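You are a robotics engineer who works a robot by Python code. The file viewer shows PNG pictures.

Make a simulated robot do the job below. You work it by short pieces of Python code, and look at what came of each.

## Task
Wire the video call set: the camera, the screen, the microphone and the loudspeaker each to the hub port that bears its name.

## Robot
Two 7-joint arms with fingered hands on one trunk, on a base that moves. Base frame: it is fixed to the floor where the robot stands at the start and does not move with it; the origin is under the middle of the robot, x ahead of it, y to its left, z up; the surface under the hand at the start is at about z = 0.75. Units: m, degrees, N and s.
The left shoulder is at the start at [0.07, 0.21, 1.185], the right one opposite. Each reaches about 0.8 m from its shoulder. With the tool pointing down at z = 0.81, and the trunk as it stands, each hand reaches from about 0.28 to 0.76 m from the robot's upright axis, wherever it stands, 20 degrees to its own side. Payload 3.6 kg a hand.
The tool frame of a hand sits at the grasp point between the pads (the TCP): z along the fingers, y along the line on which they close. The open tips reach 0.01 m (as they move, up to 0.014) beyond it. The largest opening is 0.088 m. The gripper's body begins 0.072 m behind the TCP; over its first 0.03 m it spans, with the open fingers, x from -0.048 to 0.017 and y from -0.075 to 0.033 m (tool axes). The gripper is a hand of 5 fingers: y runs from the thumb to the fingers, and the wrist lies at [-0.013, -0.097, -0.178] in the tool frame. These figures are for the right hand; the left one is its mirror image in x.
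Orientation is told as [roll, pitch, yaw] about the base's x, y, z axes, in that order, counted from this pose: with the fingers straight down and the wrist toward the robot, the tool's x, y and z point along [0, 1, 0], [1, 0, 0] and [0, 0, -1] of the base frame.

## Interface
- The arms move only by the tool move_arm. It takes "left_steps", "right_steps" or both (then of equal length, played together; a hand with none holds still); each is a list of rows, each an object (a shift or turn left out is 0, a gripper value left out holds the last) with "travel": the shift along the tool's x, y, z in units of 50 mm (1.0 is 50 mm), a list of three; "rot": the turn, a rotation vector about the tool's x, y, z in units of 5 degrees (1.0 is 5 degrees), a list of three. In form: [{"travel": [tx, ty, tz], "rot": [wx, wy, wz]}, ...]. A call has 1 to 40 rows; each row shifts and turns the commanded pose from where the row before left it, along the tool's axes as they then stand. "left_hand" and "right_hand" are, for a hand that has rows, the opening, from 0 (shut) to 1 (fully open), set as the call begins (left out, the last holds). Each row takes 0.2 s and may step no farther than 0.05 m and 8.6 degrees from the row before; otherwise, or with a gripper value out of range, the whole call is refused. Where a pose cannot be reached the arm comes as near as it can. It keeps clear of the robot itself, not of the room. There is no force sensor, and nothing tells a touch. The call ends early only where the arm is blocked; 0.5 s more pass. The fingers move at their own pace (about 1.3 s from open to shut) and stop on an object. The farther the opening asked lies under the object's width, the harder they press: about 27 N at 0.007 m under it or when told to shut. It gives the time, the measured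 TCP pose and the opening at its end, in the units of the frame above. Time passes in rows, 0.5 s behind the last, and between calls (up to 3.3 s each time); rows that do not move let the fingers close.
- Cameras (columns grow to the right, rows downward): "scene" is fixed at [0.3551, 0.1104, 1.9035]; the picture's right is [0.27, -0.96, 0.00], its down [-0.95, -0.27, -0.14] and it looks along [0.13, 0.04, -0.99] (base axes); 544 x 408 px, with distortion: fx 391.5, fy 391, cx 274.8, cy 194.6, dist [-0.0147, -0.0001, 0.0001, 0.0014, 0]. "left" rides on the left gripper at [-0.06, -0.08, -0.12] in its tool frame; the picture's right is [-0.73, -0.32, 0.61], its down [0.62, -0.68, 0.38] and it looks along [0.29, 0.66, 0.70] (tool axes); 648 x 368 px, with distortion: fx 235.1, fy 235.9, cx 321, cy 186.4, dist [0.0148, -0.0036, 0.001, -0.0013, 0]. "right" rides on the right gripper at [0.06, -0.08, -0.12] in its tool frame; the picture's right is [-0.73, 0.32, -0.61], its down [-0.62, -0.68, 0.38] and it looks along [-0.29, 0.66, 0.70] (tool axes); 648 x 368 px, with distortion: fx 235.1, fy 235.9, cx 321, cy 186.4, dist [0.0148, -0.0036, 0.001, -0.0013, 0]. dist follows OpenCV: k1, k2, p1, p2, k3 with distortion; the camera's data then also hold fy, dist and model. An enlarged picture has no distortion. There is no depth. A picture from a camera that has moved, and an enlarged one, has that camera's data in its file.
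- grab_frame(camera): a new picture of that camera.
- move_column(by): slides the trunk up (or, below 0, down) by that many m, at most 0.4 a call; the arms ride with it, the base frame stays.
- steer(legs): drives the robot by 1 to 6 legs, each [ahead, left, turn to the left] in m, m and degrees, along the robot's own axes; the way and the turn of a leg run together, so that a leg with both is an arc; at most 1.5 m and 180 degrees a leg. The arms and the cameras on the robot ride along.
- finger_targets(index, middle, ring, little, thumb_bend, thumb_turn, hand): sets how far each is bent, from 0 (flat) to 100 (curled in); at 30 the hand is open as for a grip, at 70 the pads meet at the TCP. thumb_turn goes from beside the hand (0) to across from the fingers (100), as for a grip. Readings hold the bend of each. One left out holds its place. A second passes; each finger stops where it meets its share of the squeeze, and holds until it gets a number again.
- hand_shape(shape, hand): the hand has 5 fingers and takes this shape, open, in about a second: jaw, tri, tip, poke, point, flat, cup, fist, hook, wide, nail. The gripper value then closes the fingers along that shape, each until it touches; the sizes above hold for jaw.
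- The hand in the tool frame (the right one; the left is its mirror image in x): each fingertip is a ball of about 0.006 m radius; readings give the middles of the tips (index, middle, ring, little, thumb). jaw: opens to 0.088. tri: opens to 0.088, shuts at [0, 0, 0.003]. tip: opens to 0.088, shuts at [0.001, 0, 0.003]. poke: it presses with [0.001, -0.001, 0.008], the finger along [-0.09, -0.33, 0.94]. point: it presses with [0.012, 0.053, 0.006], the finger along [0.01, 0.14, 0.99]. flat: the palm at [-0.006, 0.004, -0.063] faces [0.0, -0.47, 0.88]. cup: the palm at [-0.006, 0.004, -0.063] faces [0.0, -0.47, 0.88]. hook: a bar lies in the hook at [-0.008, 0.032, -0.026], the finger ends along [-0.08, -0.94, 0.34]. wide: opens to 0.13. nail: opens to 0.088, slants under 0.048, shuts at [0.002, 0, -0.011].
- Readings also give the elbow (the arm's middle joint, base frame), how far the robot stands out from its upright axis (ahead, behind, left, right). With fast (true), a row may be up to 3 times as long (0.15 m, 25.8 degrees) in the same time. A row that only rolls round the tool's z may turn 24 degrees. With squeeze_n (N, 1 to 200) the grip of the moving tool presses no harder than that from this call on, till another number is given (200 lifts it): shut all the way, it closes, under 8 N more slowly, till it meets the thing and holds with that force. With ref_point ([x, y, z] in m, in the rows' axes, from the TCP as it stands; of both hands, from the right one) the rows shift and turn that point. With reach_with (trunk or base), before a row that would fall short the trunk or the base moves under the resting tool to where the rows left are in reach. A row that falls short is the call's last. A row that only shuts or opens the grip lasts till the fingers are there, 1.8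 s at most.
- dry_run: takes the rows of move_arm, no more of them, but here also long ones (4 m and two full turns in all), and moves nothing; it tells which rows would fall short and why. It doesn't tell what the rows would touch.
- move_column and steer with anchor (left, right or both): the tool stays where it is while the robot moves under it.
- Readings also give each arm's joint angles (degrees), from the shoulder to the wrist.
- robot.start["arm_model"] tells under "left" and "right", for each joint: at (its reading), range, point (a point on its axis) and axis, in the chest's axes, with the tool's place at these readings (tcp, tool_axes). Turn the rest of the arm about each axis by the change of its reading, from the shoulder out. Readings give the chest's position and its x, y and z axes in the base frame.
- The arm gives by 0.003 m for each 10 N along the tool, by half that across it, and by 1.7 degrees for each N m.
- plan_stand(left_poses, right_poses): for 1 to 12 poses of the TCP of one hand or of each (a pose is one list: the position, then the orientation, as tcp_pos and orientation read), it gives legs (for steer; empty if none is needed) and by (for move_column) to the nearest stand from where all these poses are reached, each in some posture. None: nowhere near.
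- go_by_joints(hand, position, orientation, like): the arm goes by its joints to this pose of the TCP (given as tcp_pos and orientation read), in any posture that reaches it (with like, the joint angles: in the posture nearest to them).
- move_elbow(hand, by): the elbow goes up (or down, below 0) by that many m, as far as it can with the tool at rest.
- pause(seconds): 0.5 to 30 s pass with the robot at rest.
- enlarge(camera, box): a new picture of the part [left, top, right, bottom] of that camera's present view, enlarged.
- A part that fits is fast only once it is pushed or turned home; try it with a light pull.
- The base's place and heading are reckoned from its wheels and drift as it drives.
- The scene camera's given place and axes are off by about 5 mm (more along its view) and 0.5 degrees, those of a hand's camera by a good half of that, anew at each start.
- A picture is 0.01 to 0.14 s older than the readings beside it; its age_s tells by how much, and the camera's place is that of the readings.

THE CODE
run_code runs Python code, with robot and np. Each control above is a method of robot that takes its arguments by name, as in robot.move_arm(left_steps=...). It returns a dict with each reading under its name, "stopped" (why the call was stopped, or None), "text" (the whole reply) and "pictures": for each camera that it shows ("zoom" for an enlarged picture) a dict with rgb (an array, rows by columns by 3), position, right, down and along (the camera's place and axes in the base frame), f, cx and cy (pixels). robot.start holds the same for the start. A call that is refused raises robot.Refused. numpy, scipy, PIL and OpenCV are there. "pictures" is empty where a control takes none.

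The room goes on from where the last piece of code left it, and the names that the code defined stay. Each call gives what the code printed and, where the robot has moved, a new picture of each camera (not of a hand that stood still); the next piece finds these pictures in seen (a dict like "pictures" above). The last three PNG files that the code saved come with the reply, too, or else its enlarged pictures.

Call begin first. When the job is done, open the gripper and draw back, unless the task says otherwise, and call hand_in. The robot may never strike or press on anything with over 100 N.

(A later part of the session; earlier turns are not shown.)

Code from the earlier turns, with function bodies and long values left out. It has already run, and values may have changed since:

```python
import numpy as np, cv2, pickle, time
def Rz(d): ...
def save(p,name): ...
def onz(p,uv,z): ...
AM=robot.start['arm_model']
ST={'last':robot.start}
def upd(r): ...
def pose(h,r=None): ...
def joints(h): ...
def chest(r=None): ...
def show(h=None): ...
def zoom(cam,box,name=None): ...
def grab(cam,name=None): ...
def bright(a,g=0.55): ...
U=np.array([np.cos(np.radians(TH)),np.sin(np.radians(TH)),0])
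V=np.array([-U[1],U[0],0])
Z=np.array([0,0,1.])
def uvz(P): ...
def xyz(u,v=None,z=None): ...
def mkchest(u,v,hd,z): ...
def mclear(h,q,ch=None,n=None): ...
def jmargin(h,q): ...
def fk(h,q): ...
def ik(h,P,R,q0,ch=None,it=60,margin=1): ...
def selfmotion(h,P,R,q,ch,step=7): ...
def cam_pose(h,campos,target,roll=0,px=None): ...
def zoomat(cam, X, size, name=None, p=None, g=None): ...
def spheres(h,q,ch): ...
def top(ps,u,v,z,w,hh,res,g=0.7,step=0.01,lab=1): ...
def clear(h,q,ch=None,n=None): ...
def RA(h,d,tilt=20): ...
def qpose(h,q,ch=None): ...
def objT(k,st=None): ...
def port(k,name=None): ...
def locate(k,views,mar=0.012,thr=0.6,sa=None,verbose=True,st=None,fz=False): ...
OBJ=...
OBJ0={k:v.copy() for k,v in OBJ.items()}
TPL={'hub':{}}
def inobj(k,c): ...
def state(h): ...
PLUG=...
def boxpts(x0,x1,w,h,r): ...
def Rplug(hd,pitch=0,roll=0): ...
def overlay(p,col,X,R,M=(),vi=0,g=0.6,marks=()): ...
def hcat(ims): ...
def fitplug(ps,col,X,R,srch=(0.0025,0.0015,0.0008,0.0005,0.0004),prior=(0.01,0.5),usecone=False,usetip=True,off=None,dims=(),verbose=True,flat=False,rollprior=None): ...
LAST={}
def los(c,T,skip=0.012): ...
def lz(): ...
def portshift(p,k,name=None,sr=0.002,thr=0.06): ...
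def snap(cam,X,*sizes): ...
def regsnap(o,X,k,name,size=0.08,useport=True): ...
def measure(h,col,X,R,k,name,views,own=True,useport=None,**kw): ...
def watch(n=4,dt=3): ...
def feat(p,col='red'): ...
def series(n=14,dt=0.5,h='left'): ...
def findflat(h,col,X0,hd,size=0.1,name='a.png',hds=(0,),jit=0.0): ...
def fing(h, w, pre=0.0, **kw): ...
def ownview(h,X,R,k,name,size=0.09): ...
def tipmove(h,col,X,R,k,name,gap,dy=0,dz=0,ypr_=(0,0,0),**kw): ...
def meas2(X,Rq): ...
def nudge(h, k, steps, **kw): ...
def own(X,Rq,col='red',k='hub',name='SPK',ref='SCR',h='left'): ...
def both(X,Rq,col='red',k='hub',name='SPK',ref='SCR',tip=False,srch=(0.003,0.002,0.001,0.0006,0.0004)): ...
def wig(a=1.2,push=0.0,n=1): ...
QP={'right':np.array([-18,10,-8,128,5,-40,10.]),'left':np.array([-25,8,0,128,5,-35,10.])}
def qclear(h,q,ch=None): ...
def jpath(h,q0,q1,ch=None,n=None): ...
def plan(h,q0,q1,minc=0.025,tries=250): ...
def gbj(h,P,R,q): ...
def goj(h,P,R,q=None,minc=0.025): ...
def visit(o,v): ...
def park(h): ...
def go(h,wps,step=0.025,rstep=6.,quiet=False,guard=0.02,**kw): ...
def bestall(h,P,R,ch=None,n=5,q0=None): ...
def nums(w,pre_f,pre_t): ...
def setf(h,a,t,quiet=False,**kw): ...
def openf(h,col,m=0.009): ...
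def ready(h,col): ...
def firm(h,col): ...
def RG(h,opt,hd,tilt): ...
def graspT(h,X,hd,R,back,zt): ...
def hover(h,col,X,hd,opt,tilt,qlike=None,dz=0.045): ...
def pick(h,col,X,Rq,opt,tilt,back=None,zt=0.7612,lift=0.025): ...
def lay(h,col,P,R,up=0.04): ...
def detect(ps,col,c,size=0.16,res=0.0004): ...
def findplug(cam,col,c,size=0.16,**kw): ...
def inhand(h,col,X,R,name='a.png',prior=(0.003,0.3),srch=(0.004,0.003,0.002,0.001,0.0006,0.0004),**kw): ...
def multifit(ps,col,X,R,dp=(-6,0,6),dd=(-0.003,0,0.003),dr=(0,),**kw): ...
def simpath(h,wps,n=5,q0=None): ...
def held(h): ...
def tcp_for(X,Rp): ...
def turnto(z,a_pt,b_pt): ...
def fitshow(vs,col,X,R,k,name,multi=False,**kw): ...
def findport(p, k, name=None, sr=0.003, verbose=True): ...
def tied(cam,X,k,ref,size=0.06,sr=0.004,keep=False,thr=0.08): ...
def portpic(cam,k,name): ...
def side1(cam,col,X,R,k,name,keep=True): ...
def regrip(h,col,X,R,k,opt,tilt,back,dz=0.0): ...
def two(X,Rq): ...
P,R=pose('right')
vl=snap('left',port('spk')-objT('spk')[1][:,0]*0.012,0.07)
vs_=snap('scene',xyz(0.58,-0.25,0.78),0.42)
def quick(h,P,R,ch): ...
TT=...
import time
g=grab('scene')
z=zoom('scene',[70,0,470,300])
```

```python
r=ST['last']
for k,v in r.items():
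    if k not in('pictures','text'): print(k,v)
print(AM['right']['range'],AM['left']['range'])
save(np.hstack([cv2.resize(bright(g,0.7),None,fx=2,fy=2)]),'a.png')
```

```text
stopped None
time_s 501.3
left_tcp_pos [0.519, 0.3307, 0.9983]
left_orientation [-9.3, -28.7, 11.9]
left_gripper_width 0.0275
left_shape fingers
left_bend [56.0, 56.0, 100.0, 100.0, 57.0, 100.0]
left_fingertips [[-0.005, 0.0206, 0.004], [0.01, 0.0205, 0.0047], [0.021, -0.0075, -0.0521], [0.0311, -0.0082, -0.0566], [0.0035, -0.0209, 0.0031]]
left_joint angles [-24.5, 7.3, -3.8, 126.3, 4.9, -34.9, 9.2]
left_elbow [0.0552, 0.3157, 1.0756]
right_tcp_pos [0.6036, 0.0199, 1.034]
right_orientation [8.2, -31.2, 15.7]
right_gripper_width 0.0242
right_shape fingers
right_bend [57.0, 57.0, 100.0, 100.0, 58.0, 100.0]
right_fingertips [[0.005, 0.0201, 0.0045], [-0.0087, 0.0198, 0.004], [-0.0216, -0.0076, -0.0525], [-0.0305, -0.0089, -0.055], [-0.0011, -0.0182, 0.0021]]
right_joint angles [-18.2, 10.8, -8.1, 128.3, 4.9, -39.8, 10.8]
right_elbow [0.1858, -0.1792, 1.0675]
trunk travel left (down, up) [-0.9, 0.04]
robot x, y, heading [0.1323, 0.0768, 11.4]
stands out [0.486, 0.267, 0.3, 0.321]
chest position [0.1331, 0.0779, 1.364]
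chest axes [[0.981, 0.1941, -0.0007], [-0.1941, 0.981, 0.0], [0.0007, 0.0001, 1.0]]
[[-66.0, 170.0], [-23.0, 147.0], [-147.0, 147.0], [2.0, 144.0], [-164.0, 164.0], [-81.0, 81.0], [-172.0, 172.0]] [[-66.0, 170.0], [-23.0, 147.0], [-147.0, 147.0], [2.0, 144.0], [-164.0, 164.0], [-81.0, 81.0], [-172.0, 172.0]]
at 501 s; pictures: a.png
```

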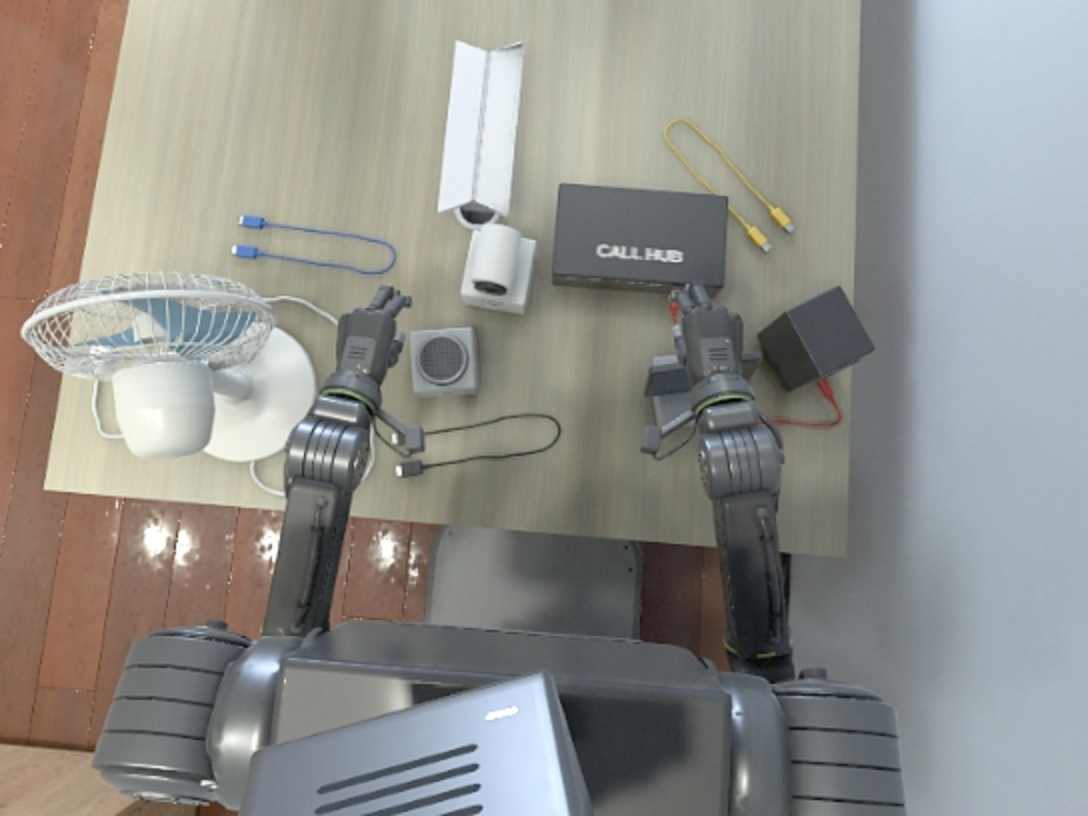

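```python
for px in [(2,372),(45,374),(75,404)]:
    print(px,[uvz(onz(g,px,z)).round(2).tolist() for z in (0,0.45,0.75,1.0)])
z=zoom('scene',[0,290,160,408]); save(bright(z,0.7),'b.png')
def tgt(h,k,name,opt,tilt,col,gap=0.0,back=0.0175):
    hd=OBJ[k][2]; R=RG(h,opt,hd,tilt); X=port(k,name)-(Rz(hd)@U)*gap
    return X-(Rz(hd)@U)*back-R@np.array([0,0,0.0035]),R
def ev(h,P,R,ch):
    o=[]
    for sd in ([0,0,-30,70,-30,-55,90],[60,-5,-130,50,60,-65,150],[0,-5,-30,70,140,60,-80],[20,10,-10,90,-60,-50,20],[20,10,-10,90,100,50,-120]):
        q,e,_=ik(h,P,R,np.array(sd,float),ch,it=40)
        if e<1e-3 and (not o or min(np.linalg.norm(q-s[2]) for s in o)>15): o+=[(jmargin(h,x),mclear(h,x,ch,9)[0],x) for x in selfmotion(h,P,R,q,ch,step=10)]
    if not o: return None
    return max(o,key=lambda s:min(s[0]/20,s[1]/0.05))
Rb=RA('right',100,6); Pb=xyz(0.403,0.235,0.7612)
T={'hSCR':tgt('right','hub','SCR','A',6,'black'),'hCAM':tgt('right','hub','CAM','A',6,'blue'),'hMIC':tgt('right','hub','MIC','A',6,'yellow'),'scr':tgt('right','scr',None,'A',6,'black'),'bl':(Pb,Rb)}
t0=time.time()
for st in [(0.147,0.05,10),(0.147,0.05,20),(0.147,0.05,30),(0.15,0.10,15),(0.15,0.10,25),(0.15,0.15,10),(0.15,0.15,20),(0.15,0.2,10),(0.15,0.2,0)]:
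  for zc in (1.30,1.39):
    ch=mkchest(*st,zc); s=''
    for n,(P,R) in T.items():
        e=ev('right',P,R,ch); s+=' %s '%n+('%2.0f/%3.0f'%(e[0],e[1]*1000) if e else ' --   ')
    print(st,zc,s)
print(time.time()-t0)
```

```text
(2, 372) [[-0.28, 1.25, 0.0], [-0.13, 0.97, 0.45], [-0.02, 0.78, 0.75], [0.06, 0.62, 1.0]]
(45, 374) [[-0.27, 1.05, 0.0], [-0.12, 0.81, 0.45], [-0.02, 0.65, 0.75], [0.07, 0.52, 1.0]]
(75, 404) [[-0.39, 0.89, 0.0], [-0.21, 0.69, 0.45], [-0.09, 0.56, 0.75], [0.01, 0.44, 1.0]]
(0.147, 0.05, 10) 1.3  hSCR  5/ 61 hCAM  6/ 31 hMIC  7/ 11 scr  6/ 57 bl 16/131
(0.147, 0.05, 10) 1.39  hSCR  --    hCAM  --    hMIC  --    scr 13/ 57 bl 13/131
(0.147, 0.05, 20) 1.3  hSCR  1/ 61 hCAM  1/ 31 hMIC  --    scr  5/ 57 bl 17/131
(0.147, 0.05, 20) 1.39  hSCR 13/ 61 hCAM 11/ 31 hMIC  9/ 12 scr 15/ 57 bl 19/131
(0.147, 0.05, 30) 1.3  hSCR  3/ 61 hCAM  2/ 31 hMIC  --    scr  6/ 57 bl 17/131
(0.147, 0.05, 30) 1.39  hSCR 12/ 61 hCAM 11/ 31 hMIC  6/ 11 scr 15/ 57 bl 22/131
(0.15, 0.1, 15) 1.3  hSCR  5/ 61 hCAM  2/ 31 hMIC  2/ 11 scr  8/ 57 bl 20/131
(0.15, 0.1, 15) 1.39  hSCR 14/ 61 hCAM 13/ 31 hMIC  9/ 11 scr 18/ 57 bl 24/131
(0.15, 0.1, 25) 1.3  hSCR  6/ 61 hCAM  3/ 31 hMIC  1/ 11 scr 11/ 57 bl 20/131
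(0.15, 0.1, 25) 1.39  hSCR 15/ 61 hCAM 12/ 31 hMIC  6/ 11 scr 18/ 57 bl 25/131
(0.15, 0.15, 10) 1.3  hSCR  8/ 61 hCAM  6/ 31 hMIC  5/ 11 scr 13/ 57 bl 25/131
(0.15, 0.15, 10) 1.39  hSCR 18/ 61 hCAM 14/ 31 hMIC 12/ 11 scr 21/ 57 bl 30/131
(0.15, 0.15, 20) 1.3  hSCR  8/ 61 hCAM  5/ 31 hMIC  3/ 11 scr 13/ 57 bl 25/131
(0.15, 0.15, 20) 1.39  hSCR 17/ 61 hCAM 14/ 31 hMIC  6/ 11 scr 21/ 57 bl 30/131
(0.15, 0.2, 10) 1.3  hSCR 11/ 61 hCAM  8/ 31 hMIC  5/ 11 scr 15/ 57 bl 30/131
(0.15, 0.2, 10) 1.39  hSCR 21/ 61 hCAM 13/ 31 hMIC 11/ 11 scr 24/ 57 bl 35/131
(0.15, 0.2, 0) 1.3  hSCR 14/ 61 hCAM 11/ 31 hMIC  4/ 11 scr 15/ 57 bl 28/131
(0.15, 0.2, 0) 1.39  hSCR  --    hCAM  --    hMIC  --    scr 25/ 57 bl 34/131
10.656079769134521
at 501 s; pictures: b.png
```

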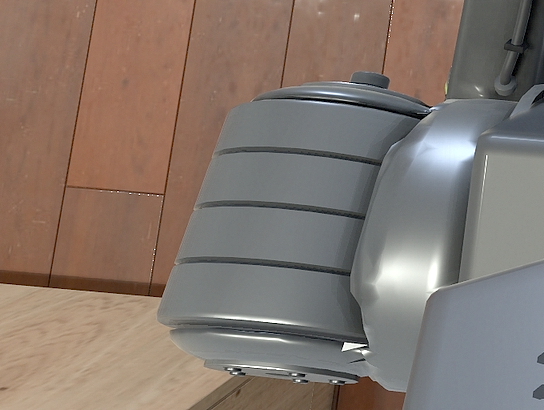

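```python
src='''
def tgt(h,k,name,opt,tilt,col=None,gap=0.0,back=0.0175):
    hd=OBJ[k][2]; R=RG(h,opt,hd,tilt); X=port(k,name)-(Rz(hd)@U)*gap
    return X-(Rz(hd)@U)*back-R@np.array([0,0,0.0035]),R
def ev(h,P,R,ch):
    o=[]
    for sd in ([0,0,-30,70,-30,-55,90],[60,-5,-130,50,60,-65,150],[0,-5,-30,70,140,60,-80],[20,10,-10,90,-60,-50,20],[20,10,-10,90,100,50,-120]):
        q,e,_=ik(h,P,R,np.array(sd,float),ch,it=40)
        if e<1e-3 and (not o or min(np.linalg.norm(q-s[2]) for s in o)>15): o+=[(jmargin(h,x),mclear(h,x,ch,9)[0],x) for x in selfmotion(h,P,R,q,ch,step=10)]
    if not o: return None
    return max(o,key=lambda s:min(s[0]/20,s[1]/0.05)+0.002*s[0])
def gap2(A,B): return float((np.linalg.norm(A[:,None,:3]-B[None,:,:3],axis=2)-A[:,None,3]-B[None,:,3]).min())
def losarm(c,T,B):
    t=np.linspace(0.0,1,40)[:,None]; P=T*(1-t)+c*t; B=B[:-1]
    return float((np.linalg.norm(P[:,None]-B[None,:,:3],axis=2)-B[None,:,3]).min())
def findview2(h,T,azs,els,ds,ch=None,qo=None,rolls=range(-150,181,30),pxs=None,seeds=None,k=3,minlos=0.002,q0=None,each=False):
    o='left' if h=='right' else 'right'; ch=ch or chest(); B=spheres(o,joints(o) if qo is None else qo,ch)
    out=[]; q0=joints(h) if q0 is None else q0; seeds=[q0]+(seeds or [])
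    pxs=pxs or [(212,150),(110,150),(220,80),(120,280)]
    if h=='left': pxs=[(642-x,y) for x,y in pxs]
    for az in azs:
      for el in els:
        oo=[]
        for d in ds:
            c=T+d*(Rz(az)@U*np.cos(np.radians(el))+Z*np.sin(np.radians(el)))
            if los(c,T)<minlos or losarm(c,T,B)<0.0: continue
            for px in pxs:
              for ro in rolls:
                P,R=cam_pose(h,c,T,ro,px)
                Wp=P+R@np.array([0,-0.097,-0.178])
                if np.linalg.norm(Wp-ch[0]-ch[1]@np.array(AM[h]['point'][1]))>0.64 or P[2]<0.785: continue
                for sd in seeds:
                    q,e,_=ik(h,P,R,sd,ch,it=25,margin=6)
                    if e>1e-3: continue
                    cl=mclear(h,q,ch); ag=gap2(spheres(h,q,ch),B)
                    oo.append((min(jmargin(h,q)/10,cl[0]/0.035,ag/0.04,1.2)-np.linalg.norm(q-q0)/600,(az,el,d,ro,px),P,R,q,cl,ag))
        oo.sort(key=lambda a:-a[0]); out+=oo[:1] if each else oo
    out.sort(key=lambda a:-a[0])
    for a in out[:k]: print('%.2f'%a[0],a[1],'tcp',uvz(a[2]).round(3),a[4].round(0),a[5],'gap %.3f'%a[6])
    return [(a[2],a[3],a[4]) for a in out[:k]]
'''
open('lib23.py','w').write(src); exec(src)
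CH=mkchest(0.15,0.15,10,1.385)
QS={}
for n,(k,nm) in {'hSCR':('hub','SCR'),'hCAM':('hub','CAM'),'hMIC':('hub','MIC'),'scr':('scr',None)}.items():
    for tilt in (6,10,14):
        P,R=tgt('right',k,nm,'A',tilt,gap=0.012); e=ev('right',P,R,CH)
        if e: print(n,tilt,'m%.0f'%e[0],mclear('right',e[2],CH),e[2].round(0),'elb',uvz(CH[1]@fk('right',e[2])[2][3]+CH[0]).round(2)); QS[n,tilt]=e[2]
t0=time.time()
VV=findview2('left',port('hub','SCR')-U*0.004,[100,110,120,130,140],[12,20,30,40],[0.2,0.28,0.36],CH,QS['hSCR',10],k=10,each=True)
print(time.time()-t0)
```

```text
hSCR 6 m15 (0.01, 'hub') [ 22.  -8.  24.  46. -59. -64. 109.] elb [0.39 0.01 1.11]
hSCR 10 m17 (0.011, 'hub') [ 18.  -6.  17.  50. 126.  64. -68.] elb [0.37 0.   1.1 ]
hSCR 14 m17 (0.012, 'hub') [ 15.  -4.  10.  53. -50. -64. 117.] elb [ 0.36 -0.01  1.1 ]
hCAM 6 m13 (0.01, 'hub') [  52.   16. -118.   42.   58.  -68.  158.] elb [ 0.49 -0.06  1.19]
hCAM 10 m13 (0.011, 'hub') [ 20. -10.  16.  47. 122.  66. -63.] elb [0.38 0.02 1.11]
hCAM 14 m15 (0.012, 'hub') [ 17.  -7.   9.  50. -54. -66. 121.] elb [0.36 0.01 1.1 ]
hMIC 6 m14 (0.01, 'hub') [  54.    8. -125.   36.   66.  -67.  158.] elb [ 0.49 -0.03  1.19]
hMIC 10 m12 (0.011, 'cambarrel') [ 22. -10.   8.  41. 125.  69. -57.] elb [0.38 0.03 1.12]
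hMIC 14 m13 (0.012, 'cambarrel') [ 20. -10.   7.  45. 123.  67. -54.] elb [0.37 0.03 1.11]
scr 6 m21 (0.008, 'screen') [-23.   1.  12.  92. -34. -60.  95.] elb [ 0.16 -0.07  1.09]
scr 10 m24 (0.011, 'screenbase') [-25.   1.  12.  93. -35. -56.  99.] elb [ 0.15 -0.08  1.1 ]
scr 14 m26 (0.012, 'screenbase') [-28.   6.   7.  93. -34. -55. 108.] elb [ 0.14 -0.1   1.1 ]
1.05 (140, 20, 0.36, 30, (532, 150)) tcp [0.587 0.142 0.878] [ -8.  -9. -25.  68.  -8.  19.  -2.] (0.043, 'mic') gap 0.086
1.01 (140, 12, 0.36, 60, (532, 150)) tcp [0.575 0.128 0.896] [ -5.  -8. -27.  57. -18.  43. -17.] (0.056, 'mic') gap 0.071
0.92 (130, 12, 0.36, 180, (532, 150)) tcp [0.47  0.028 0.881] [ -4.  -3. -38.  60. -78.  46. -81.] (0.043, 'mic') gap 0.080
0.92 (140, 30, 0.36, 0, (430, 150)) tcp [0.587 0.102 0.883] [ -0.  -3. -38.  78.   5. -18.  -2.] (0.036, 'cambarrel') gap 0.041
0.86 (130, 20, 0.36, 180, (532, 150)) tcp [0.48  0.016 0.913] [  3.   6. -56.  76. -88.  30. -50.] (0.076, 'mic') gap 0.044
0.57 (130, 30, 0.36, 60, (532, 150)) tcp [0.644 0.11  0.962] [ 12.   6. -50.  80.  -3.  -1. -10.] (0.032, 'fanhead') gap 0.029
0.55 (120, 40, 0.36, -60, (422, 80)) tcp [0.565 0.124 0.863] [ 10. -15. -15.  66.  20. -66.  13.] (0.024, 'cambarrel') gap 0.073
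0.48 (100, 40, 0.36, 60, (532, 150)) tcp [0.755 0.076 0.991] [  65.  -14. -136.   21.   45.   41.   26.] (0.029, 'fanhead') gap 0.073
0.45 (110, 40, 0.36, -90, (532, 150)) tcp [0.565 0.134 0.869] [  7. -17. -12.  72.   9. -73.  59.] (0.033, 'mic') gap 0.092
0.44 (120, 20, 0.36, 90, (422, 80)) tcp [0.643 0.111 0.945] [ 14.   7. -54.  72. -34.  11. -29.] (0.022, 'fanmotor') gap 0.025
8.977069616317749
at 501 s; pictures: none, as the robot has not moved
```

```python
Rb=RA('right',100,8); e1=ev('right',xyz(0.451,0.247,0.7612),Rb,CH); e2=ev('right',xyz(0.406,0.236,0.7612),Rb,CH)
print(e1,mclear('right',e1[2],CH),{k:round(v,3) for k,v in clear('right',e1[2],CH).items() if v<0.06}); print(e2,{k:round(v,3) for k,v in clear('right',e2[2],CH).items() if v<0.06})
for q in ([-55,10,0,135,5,-35,10],[-58,10,0,125,5,-50,10],[-58,12,10,110,5,-60,10],[-58,15,20,130,5,-60,10],[-50,15,40,130,5,-40,10],[-40,10,0,40,0,0,0],[-20,10,0,20,0,0,0],[-58,10,0,90,0,-30,0]):
    q=np.array(q,float); P,R=qpose('left',q,CH)
    print(q,'tcp',uvz(P).round(2),'elb',uvz(CH[1]@fk('left',q)[2][3]+CH[0]).round(2),mclear('left',q,CH),'gap',round(gap2(spheres('left',q,CH),spheres('right',e1[2],CH)),3),round(gap2(spheres('left',q,CH),spheres('right',e2[2],CH)),3),'path',jpath('left',joints('left'),q))
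print(mclear('right',joints('right'),CH),uvz(qpose('right',joints('right'),CH)[0]))
```

```text
(30.574019115534398, 0.129, array([  5.7803,   7.574 , -69.6866,  70.7469, -32.0144, -50.3489,  91.1499])) (0.001, 'table') {'table': 0.001, 'mic': 0.021}
(30.754425962693105, 0.13, array([ -4.3332,   7.7544, -63.4295,  75.4187, -40.5488, -49.5603,  88.6318])) {'table': 0.001}
[-55.  10.   0. 135.   5. -35.  10.] tcp [0.35 0.39 0.95] elb [-0.06  0.38  1.19] (0.0, 'fanmotor') gap 0.094 0.104 path (0.02, 'body')
[-58.  10.   0. 125.   5. -50.  10.] tcp [0.22 0.39 0.86] elb [-0.07  0.38  1.2 ] (0.115, 'fanmotor') gap 0.127 0.108 path (-0.007, 'body')
[-58.  12.  10. 110.   5. -60.  10.] tcp [0.09 0.48 0.81] elb [-0.07  0.39  1.2 ] (0.174, 'fanmotor') gap 0.226 0.195 path (0.031, 'body')
[-58.  15.  20. 130.   5. -60.  10.] tcp [0.21 0.55 0.92] elb [-0.07  0.41  1.21] (0.106, 'fanmotor') gap 0.232 0.218 path (0.013, 'fanhead')
[-50.  15.  40. 130.   5. -40.  10.] tcp [0.3  0.71 1.04] elb [-0.04  0.43  1.18] (0.092, 'fanmotor') gap 0.329 0.328 path (-0.083, 'fanmotor')
[-40.  10.   0.  40.   0.   0.   0.] tcp [-0.06  0.44  0.65] elb [0.   0.39 1.14] (0.242, 'fanmotor') gap 0.316 0.296 path (-0.045, 'table')
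[-20.  10.   0.  20.   0.   0.   0.] tcp [0.03 0.47 0.6 ] elb [0.1  0.41 1.09] (0.192, 'fanmotor') gap 0.255 0.224 path (-0.06, 'table')
[-58.  10.   0.  90.   0. -30.   0.] tcp [0.04 0.41 0.74] elb [-0.07  0.38  1.2 ] (0.222, 'table') gap 0.258 0.224 path (0.01, 'body')
(0.15, 'cambarrel') [0.6178 0.0808 1.0561]
at 501 s; pictures: none, as the robot has not moved
```

```python
QT={'left':np.array([-56,14,10,115,5,-55,10.])}
def tuck(h): return goj(h,*qpose(h,QT[h]),QT[h],minc=0.02)
tuck('left'); show()
def basepose():
    c,C=chest(); p=uvz(c); return p[0],p[1],np.degrees(np.arctan2(C[:,0]@V,C[:,0]@U))
def drive(u,v,hd,**kw):
    bu,bv,bh=basepose(); d=Rz(-bh)@np.array([u-bu,v-bv,0])
    r=upd(robot.steer(legs=[[float(d[0]),float(d[1]),0.],[0.,0.,float(hd-bh)]],**kw)); print('base',np.round(basepose(),4),r['robot x, y, heading']); return r
print(basepose())
g=grab('scene'); save(cv2.resize(bright(g,0.7),None,fx=2,fy=2),'a.png')
```

```text
left goj legs 1 (0.031, 'body') uvz [0.2145 0.387  0.8061] q [-56.  14.  10. 115.   5. -54.  11.] dq 1 (0.08, 'body')
left [0.1352, 0.4213, 0.8061] [12.4, 29.1, 24.0] w 0.0275 q [-56.5, 14.3, 9.8, 115.3, 4.8, -54.4, 10.6] elb [-0.0811, 0.3335, 1.1743]
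right [0.6038, 0.0198, 1.0345] [8.4, -31.2, 15.7] w 0.0242 q [-18.2, 10.8, -8.1, 128.3, 4.9, -39.9, 10.8] elb [0.188, -0.1772, 1.0712]
t 503.6 base [0.1323, 0.0769, 11.4] chest [0.133, 0.0789, 1.3643]
(np.float64(0.14579212597269828), np.float64(0.05156419304479494), np.float64(-0.0024296731054602476))
at 504 s; pictures: scene, left, a.png
```

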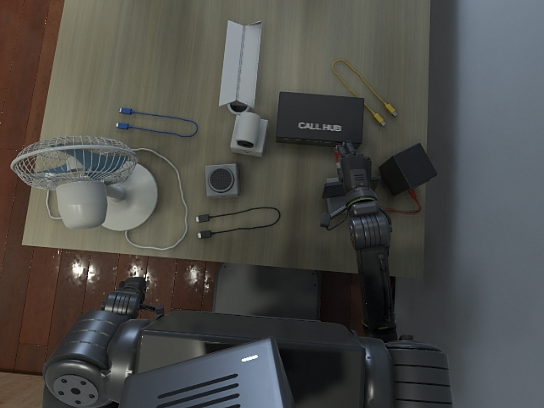

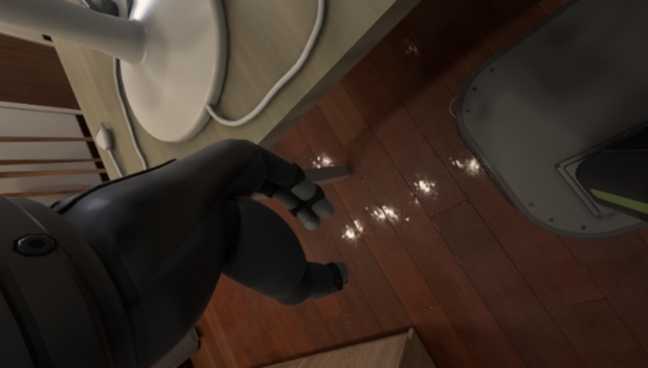

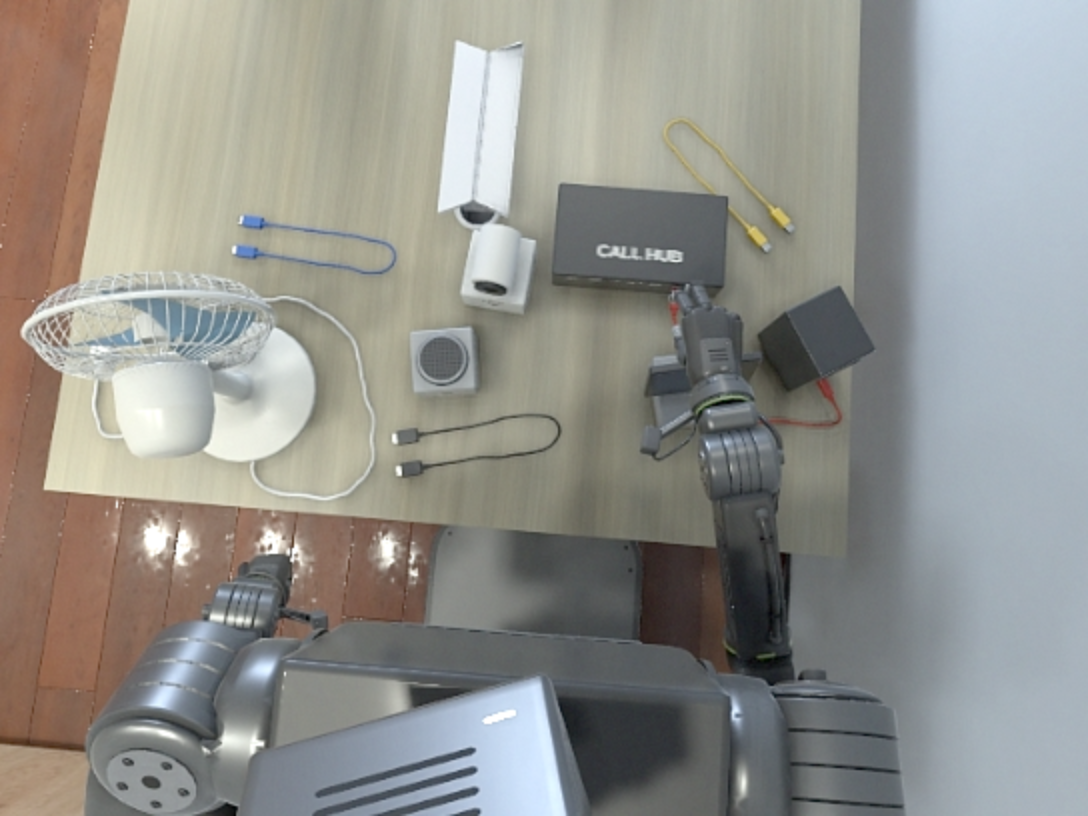

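```python
upd(robot.move_column(by=0.025))
drive(0.15,0.15,10); show()
g=grab('scene'); z=zoom('scene',[130,60,450,300])
for k in ['hub','cam','mic','scr','spk']:
    try: locate(k,[snap('scene',inobj(k,[0.04,0,0.81]),0.3 if k=='hub' else 0.2)])
    except Exception as e: print(k,e)
print({k:list(TPL[k]) for k in TPL})
save(top([g,z],0.62,0.05,0.757,0.9,0.6,0.001,step=0.05),'a.png')
```

```text
base [0.1488 0.1495 9.8087] [0.1208, 0.1789, 20.8]
left [0.0618, 0.5145, 0.8313] [12.2, 29.1, 33.7] w 0.0275 q [-56.4, 13.6, 10.1, 115.3, 4.8, -54.5, 9.8] elb [-0.1366, 0.3838, 1.199]
right [0.5905, 0.1988, 1.0595] [8.2, -31.1, 25.5] w 0.0242 q [-18.3, 10.3, -7.8, 128.4, 5.3, -40.0, 9.9] elb [0.2145, -0.0669, 1.094]
t 507.0 base [0.1208, 0.1789, 20.8] chest [0.1169, 0.1756, 1.3894]
hub [ 0.698  -0.0679 -0.1746] moved mm [-0.3  0.1] deg -0.07 dz -0.0 MIC/0:0.75,0.2 CAM/0:0.72,0.1 SCR/0:0.60,0.0 HEA/0:0.61,0.1 t1/0:0.98,0.1 t2/0:0.99,0.1 t3/0:0.99,0.1 t4/0:0.99,0.1
cam [ 0.6539  0.139  -5.7   ] moved mm [0.4 0. ] deg 0.00 dz 0.0 all/0:0.84,0.0 txt/0:0.86,0.0
mic [0.5176 0.1938 8.8   ] moved mm [ 0.6 -0.2] deg 0.00 dz 0.0 all/0:0.73,0.0 txt/0:0.74,0.0
scr not seen
spk not seen
{'hub': ['NET', 'MIC', 'CAM', 'SCR', 'SPK', 'HEA', 't1', 't2', 't3', 't4'], 'cam': ['all', 'txt'], 'scr': ['all', 'txt'], 'mic': ['all', 'txt'], 'spk': ['all', 'txt']}
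at 507 s; pictures: scene, right, left, a.png
```

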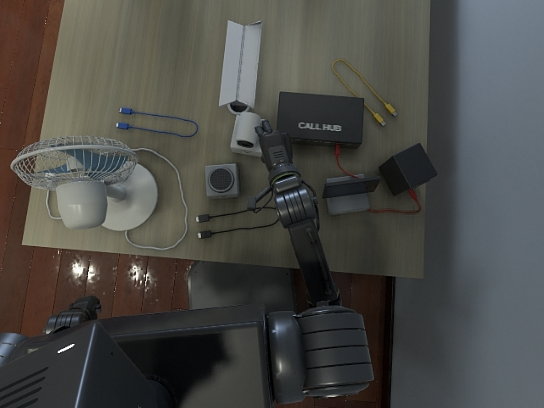

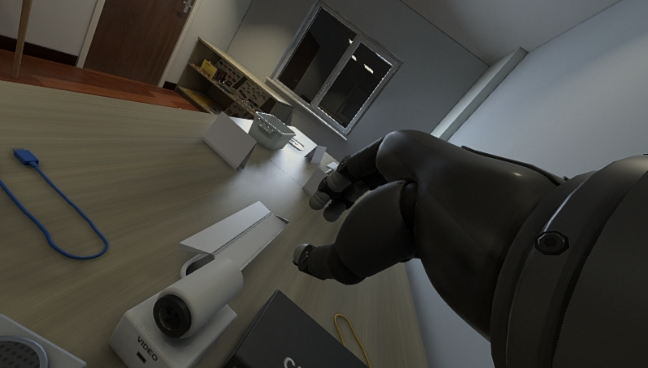

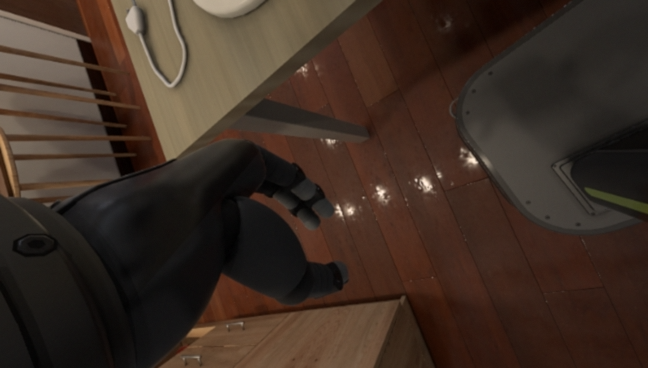

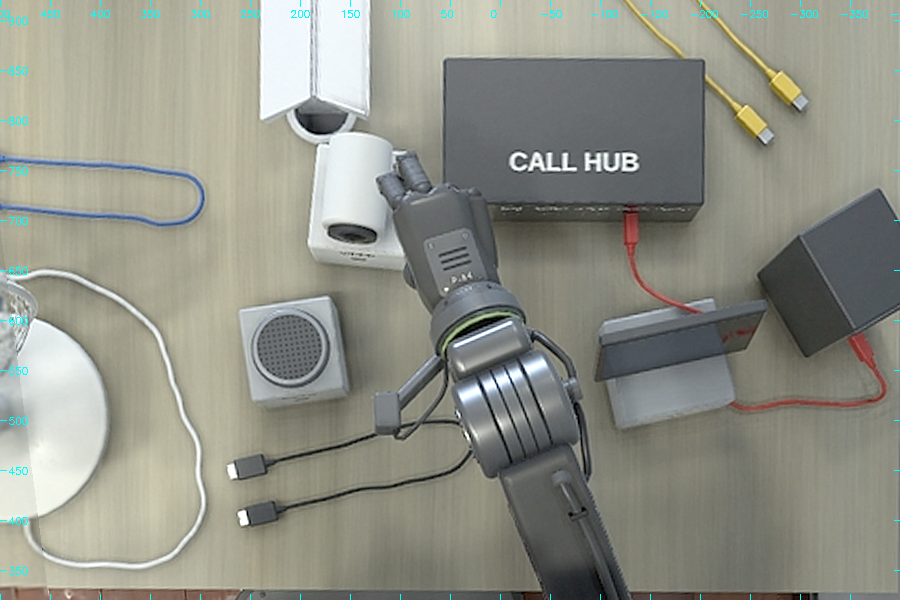

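```python
gl=grab('left'); print('cabinet corner',uvz(onz(gl,(405,296),0.0)).round(2),'table leg',uvz(onz(gl,(366,134),0)).round(2))
ready('right','black')
hover('right','black',xyz(0.449,0.263,0.7565),100,'A',8,qlike=e1[2],dz=0.06)
v=snap('right',xyz(0.43,0.25,0.757),0.13,0.06)
save(hcat([bright(v[1],0.6),bright(v[2],0.6)]),'a.png')
```

```text
cabinet corner [-0.28  0.8   0.  ] table leg [0.4  0.68 0.  ]
fing 52.1 53.6 [53.0, 52.0, 100.0, 100.0, 52.0, 100.0] [[5.7, 25.2, 3.3], [-8.7, 25.6, 3.0], [-1.3, -25.0, 2.1]]
right goj legs 1 (0.006, 'body') uvz [0.4523 0.246  0.8231] q [ -3.   8. -58.  88. -31. -56.  74.] dq 3 (0.0, 'body')
at 513 s; pictures: scene, right, a.png
```

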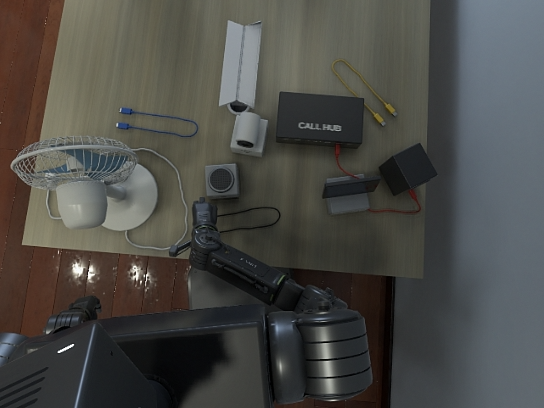

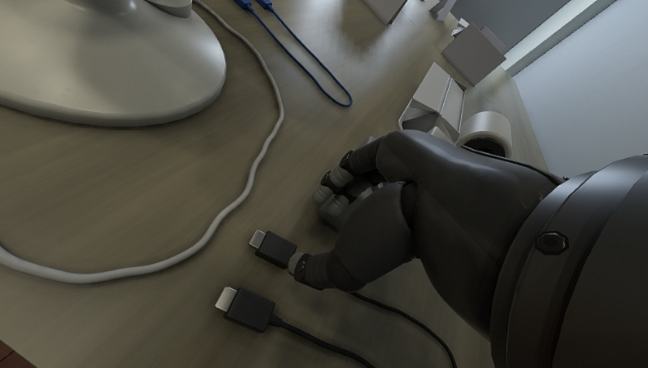

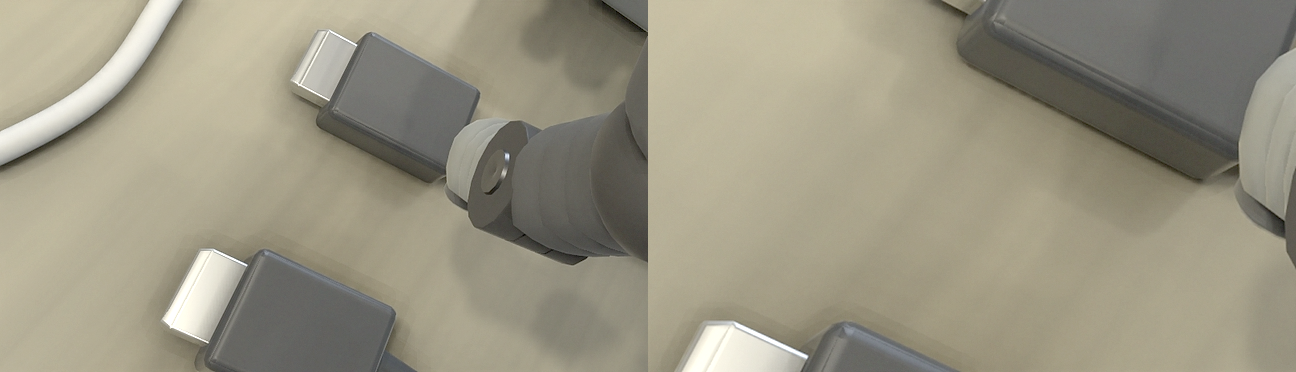

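```python
X1,R1=findflat('right','black',xyz(0.449,0.263,0),100,size=0.08,hds=(-5,0,5),jit=0.003,name=None); v1=LAST['flat']
X2,R2=findflat('right','black',xyz(0.403,0.252,0),100,size=0.08,hds=(-5,0,5),jit=0.003,name=None); v2=LAST['flat']
z1=zoomat('right',X1-R1[:,0]*0.008,0.07); z2=zoomat('right',X2-R2[:,0]*0.01,0.07)
Xa,Ra,M1,p1=fitplug([z1],'black',X1,R1,srch=(0.001,0.0006,0.0004),flat=True)
Xb,Rb_,M2,p2=fitplug([z2],'black',X2,R2,srch=(0.001,0.0006,0.0004),flat=True)
save(np.vstack([hcat([overlay(p1[0],'black',Xa,Ra,M1),overlay(p2[0],'black',Xb,Rb_,M2)]),hcat([bright(z1,0.6),bright(z2,0.6)])]),'a.png')
```

```text
flat black score 58 of 118 [0.4506 0.2586 0.7565] [103.2  -0.    0. ]
flat black score 54 of 136 [0.4045 0.2492 0.7565] [102.3   0.   -0. ]
fit black n [116] med 0.07 score 63 front [0.4505 0.2585 0.7565] ypr [103.3  -0.    0. ] off [0.] 
fit black n [110] med 0.06 score 78 front [0.4045 0.2493 0.7565] ypr [103.5   0.    0. ] off [0.]
at 513 s; pictures: a.png
```

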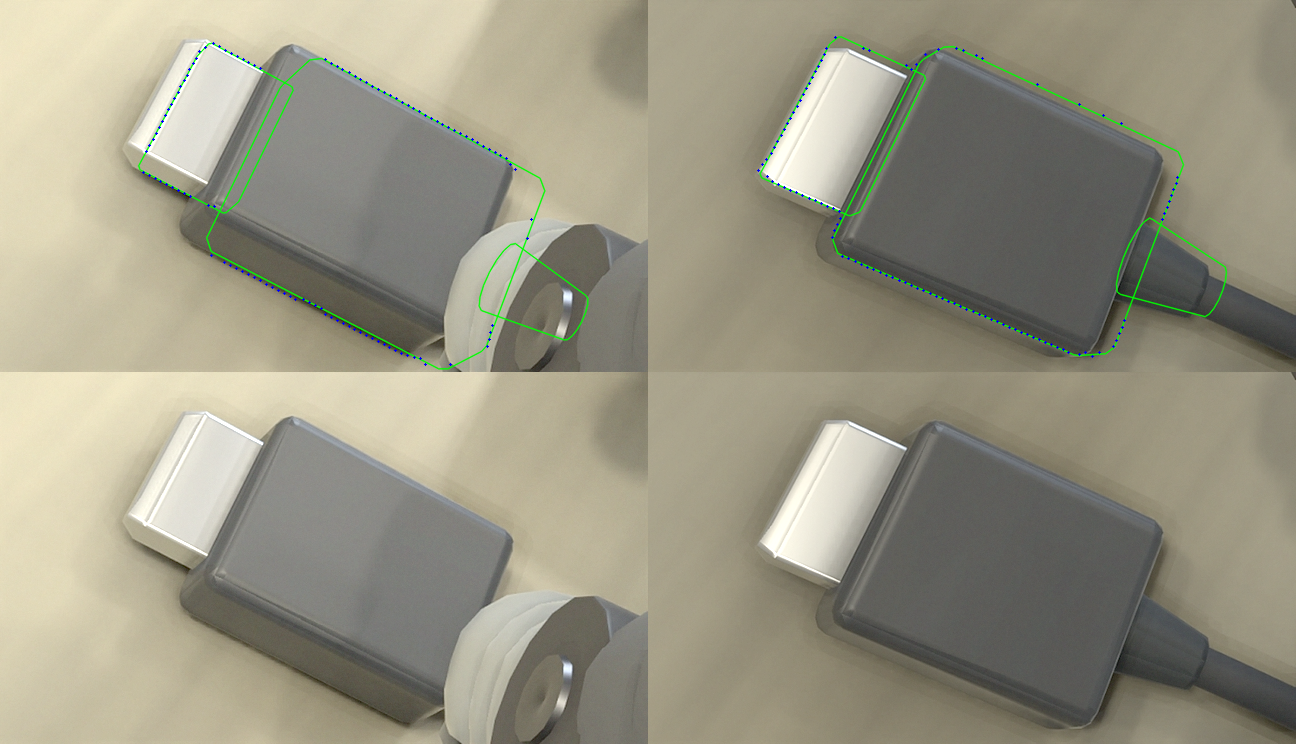

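```python
def loc(p,px,z,X,R): return (R.T@(onz(p,px,z)-X)*1000).round(2)
o=np.array([648,372])
print('plug2')
for n,px,zz in [('tip far-front',(848,421),0.75875),('tip near-front',(776,556),0.75875),('tip far-body',(906,448),0.75875),('tip near-body',(839,582),0.75875),('nose far',(826,422),0.758),('nose near',(760,545),0.758),
  ('body ff',(935,428),0.7617),('body nf',(840,615),0.7617),('body fb',(1160,530),0.7617),('body nb',(1095,712),0.7617),('bottom nf',(818,626),0.7518)]:
    print(n,loc(z2,np.array(px)-o,zz,Xb,Rb_))
o=np.array([0,372]); print('plug1')
for n,px,zz in [('tip far-front',(206,413),0.75875),('tip near-front',(146,524),0.75875),('tip far-body',(263,443),0.75875),('tip near-body',(207,555),0.75875),('nose far',(186,412),0.758),('nose near',(128,515),0.758),
  ('body ff',(294,421),0.7617),('body nf',(217,574),0.7617),('body fb',(511,541),0.7617),('bottom nf',(181,607),0.7518),('bottom nb',(410,723),0.7515)]:
    print(n,loc(z1,np.array(px)-o,zz,Xa,Ra))
a=zoomat('right',X1+R1[:,0]*0.006,0.03); b=zoomat('right',X2+R2[:,0]*0.006,0.03)
save(hcat([bright(a,0.8),bright(b,0.8)]),'a.png')
```

```text
plug2
tip far-front [ 8.46 -6.12  2.25]
tip near-front [8.51 7.54 2.25]
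tip far-body [ 1.69 -6.1   2.25]
tip near-body [1.69 7.43 2.25]
nose far [10.36 -5.32  1.5 ]
nose near [10.34  7.12  1.5 ]
body ff [ 0.33 -8.36  5.2 ]
body nf [ 0.59 10.33  5.2 ]
body fb [-27.08  -8.63   5.21]
body nb [-27.57   9.34   5.2 ]
bottom nf [ 0.55 10.75 -4.7 ]
plug1
tip far-front [10.35 -6.77  2.24]
tip near-front [10.41  6.74  2.24]
tip far-body [ 3.51 -6.87  2.24]
tip near-body [3.46 6.65 2.24]
nose far [12.17 -6.15  1.49]
nose near [12.35  6.48  1.49]
body ff [ 2.05 -9.35  5.19]
body nf [2.14 9.04 5.19]
body fb [-25.35  -9.26   5.19]
bottom nf [ 2.4  10.03 -4.71]
bottom nb [-25.31   9.76  -5.01]
at 513 s; pictures: a.png
```

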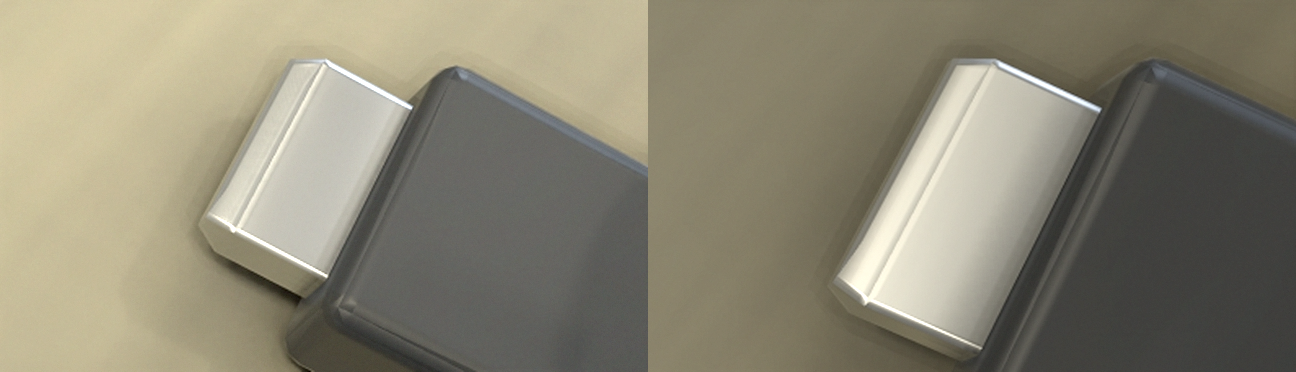

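```python
src='''
def prims(col):
    d=PLUG[col]; r=d.get('r',0.0011); a=np.linspace(0,2*np.pi,16,endpoint=False); BL=d.get('BL',0.030)
    ring=lambda x,rr:np.c_[a*0+x,rr*np.cos(a),rr*np.sin(a)]
    body=(boxpts(-BL,0,d['w'],d['h'],r),r)
    if col=='red': tip=(np.r_[ring(0,0.00175),ring(d['L']-0.0022,0.00175),ring(d['L'],0.0009)],0.0)
    else:
        rt=0.0002; c=d.get('c',0.0009); rect=lambda x,w,h:np.array([[x,y,z] for y in(-w/2+rt,w/2-rt) for z in(-h/2+rt,h/2-rt)])
        tip=(np.r_[rect(0,d['tw'],d['th']),rect(d['L']-0.002,d['tw'],d['th']),rect(d['L']-rt,d['tw']-2*c,d['th']-2*c)],rt)
    cone=(np.r_[ring(-BL,0.0039),ring(-BL-0.010,0.0026)],0.0)
    return [body,tip,cone]
'''
open('lib24.py','w').write(src); exec(src)
PLUG['black'].update(L=0.009,w=0.0205,h=0.011)
Xa0=Xa+Ra@np.array([0.0033,0,0]); Xb0=Xb+Rb_@np.array([0.0015,0.0007,0])
for it in range(2):
    Xa,Ra,M1,p1=fitplug([z1],'black',Xa0,Ra,srch=(0.0006,0.0005,0.0004),flat=True,dims=('w','L','tw','BL'))
    Xb,Rb_,M2,p2=fitplug([z2],'black',Xb0,Rb_,srch=(0.0006,0.0005,0.0004),flat=True,dims=('w','L','tw','BL'))
save(hcat([overlay(p1[0],'black',Xa,Ra,M1),overlay(p2[0],'black',Xb,Rb_,M2)]),'a.png')
```

```text
fit black n [138] med 0.05 score 97 front [0.4497 0.2617 0.7565] ypr [103.2   0.    0. ] off [0.] {'w': np.float64(20.99), 'L': np.float64(8.65), 'tw': np.float64(14.14), 'BL': np.float64(30.19)}
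fit black n [144] med 0.06 score 101 front [0.4033 0.2506 0.7565] ypr [103.4  -0.    0. ] off [0.] {'w': np.float64(20.99), 'L': np.float64(8.46), 'tw': np.float64(14.08), 'BL': np.float64(30.38)}
fit black n [137] med 0.05 score 99 front [0.4497 0.2617 0.7565] ypr [103.2   0.    0. ] off [0.] {'w': np.float64(20.99), 'L': np.float64(8.65), 'tw': np.float64(14.21), 'BL': np.float64(30.2)}
fit black n [145] med 0.06 score 101 front [0.4033 0.2506 0.7565] ypr [103.4  -0.    0. ] off [0.] {'w': np.float64(20.99), 'L': np.float64(8.47), 'tw': np.float64(14.08), 'BL': np.float64(30.37)}
at 513 s; pictures: a.png
```

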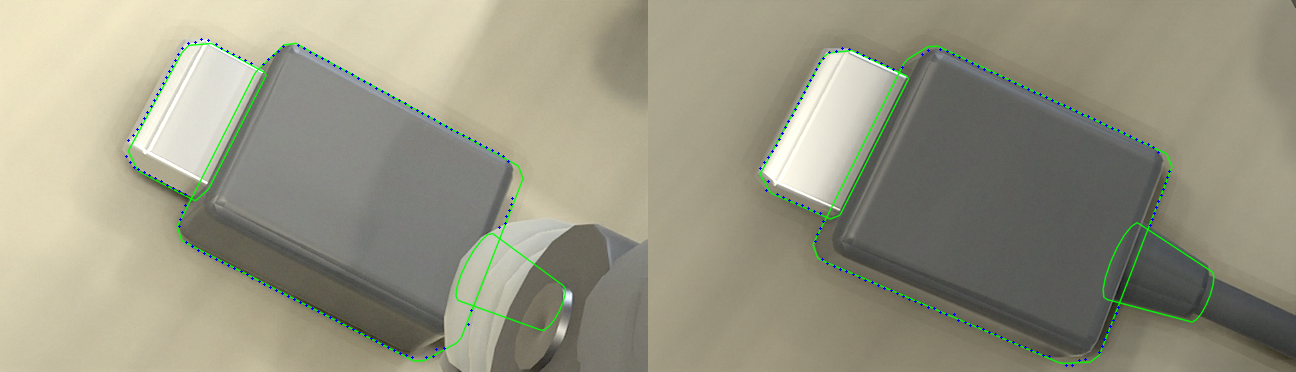

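```python
PLUG['black'].update(w=0.021,L=0.0089,tw=0.014,BL=0.0297,r=0.0014,c=0.0007)
Xa,Ra,M1,p1=fitplug([z1],'black',Xa,Ra,srch=(0.0006,0.0005,0.0004),flat=True)
openf('right','black',0.007)
X,R=pick('right','black',Xa,Ra,'A',10)
X,R=inhand('right','black',X,R,srch=(0.002,0.001,0.0006,0.0004))
state('right')
```

```text
fit black n [132] med 0.08 score 73 front [0.4498 0.2614 0.7565] ypr [103.  -0.  -0.] off [0.] 
right at uvz [0.4552 0.2451 0.7629] err mm [-1.5 -0.3 -1.7] q [ -1.   6. -57.  71. -34. -41.  79.] (0.131, 'table')
fing 59.7 62.0 [60.0, 59.0, 100.0, 100.0, 61.0, 100.0] [[5.0, 17.9, 2.8], [-9.1, 17.6, 3.2], [0.4, -16.6, 2.1]]
fing 66.7 65.1 [62.0, 64.0, 100.0, 100.0, 67.0, 100.0] [[5.1, 12.3, 5.6], [-8.1, 12.1, 3.6], [0.4, -16.5, 3.9]]
right asked mm [ 0.  0. 25.] got [ 1.6  1.8 24.4] rot [-0.  -0.   0.1] uvz [0.4553 0.2455 0.7874] w 0.0139
[[6.1, 11.8, 5.1], [-8.1, 12.1, 3.6], [0.4, -16.5, 3.9]]
fit black n [67] med 0.10 score 32 front [0.4521 0.2621 0.776 ] ypr [103.8 -13.3  18.1] off [0.] 
in tool: front [14.5  0.7 14.2]
right uvz [0.4553 0.2455 0.7874] ori [10.3  0.3 24.1] w 0.0139 q [ -1.   8. -58.  79. -30. -46.  76.] clear (0.022, 'mic') arm (0.149, 'mic') chest z 1.389
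at 520 s; pictures: scene, right, a.png
```

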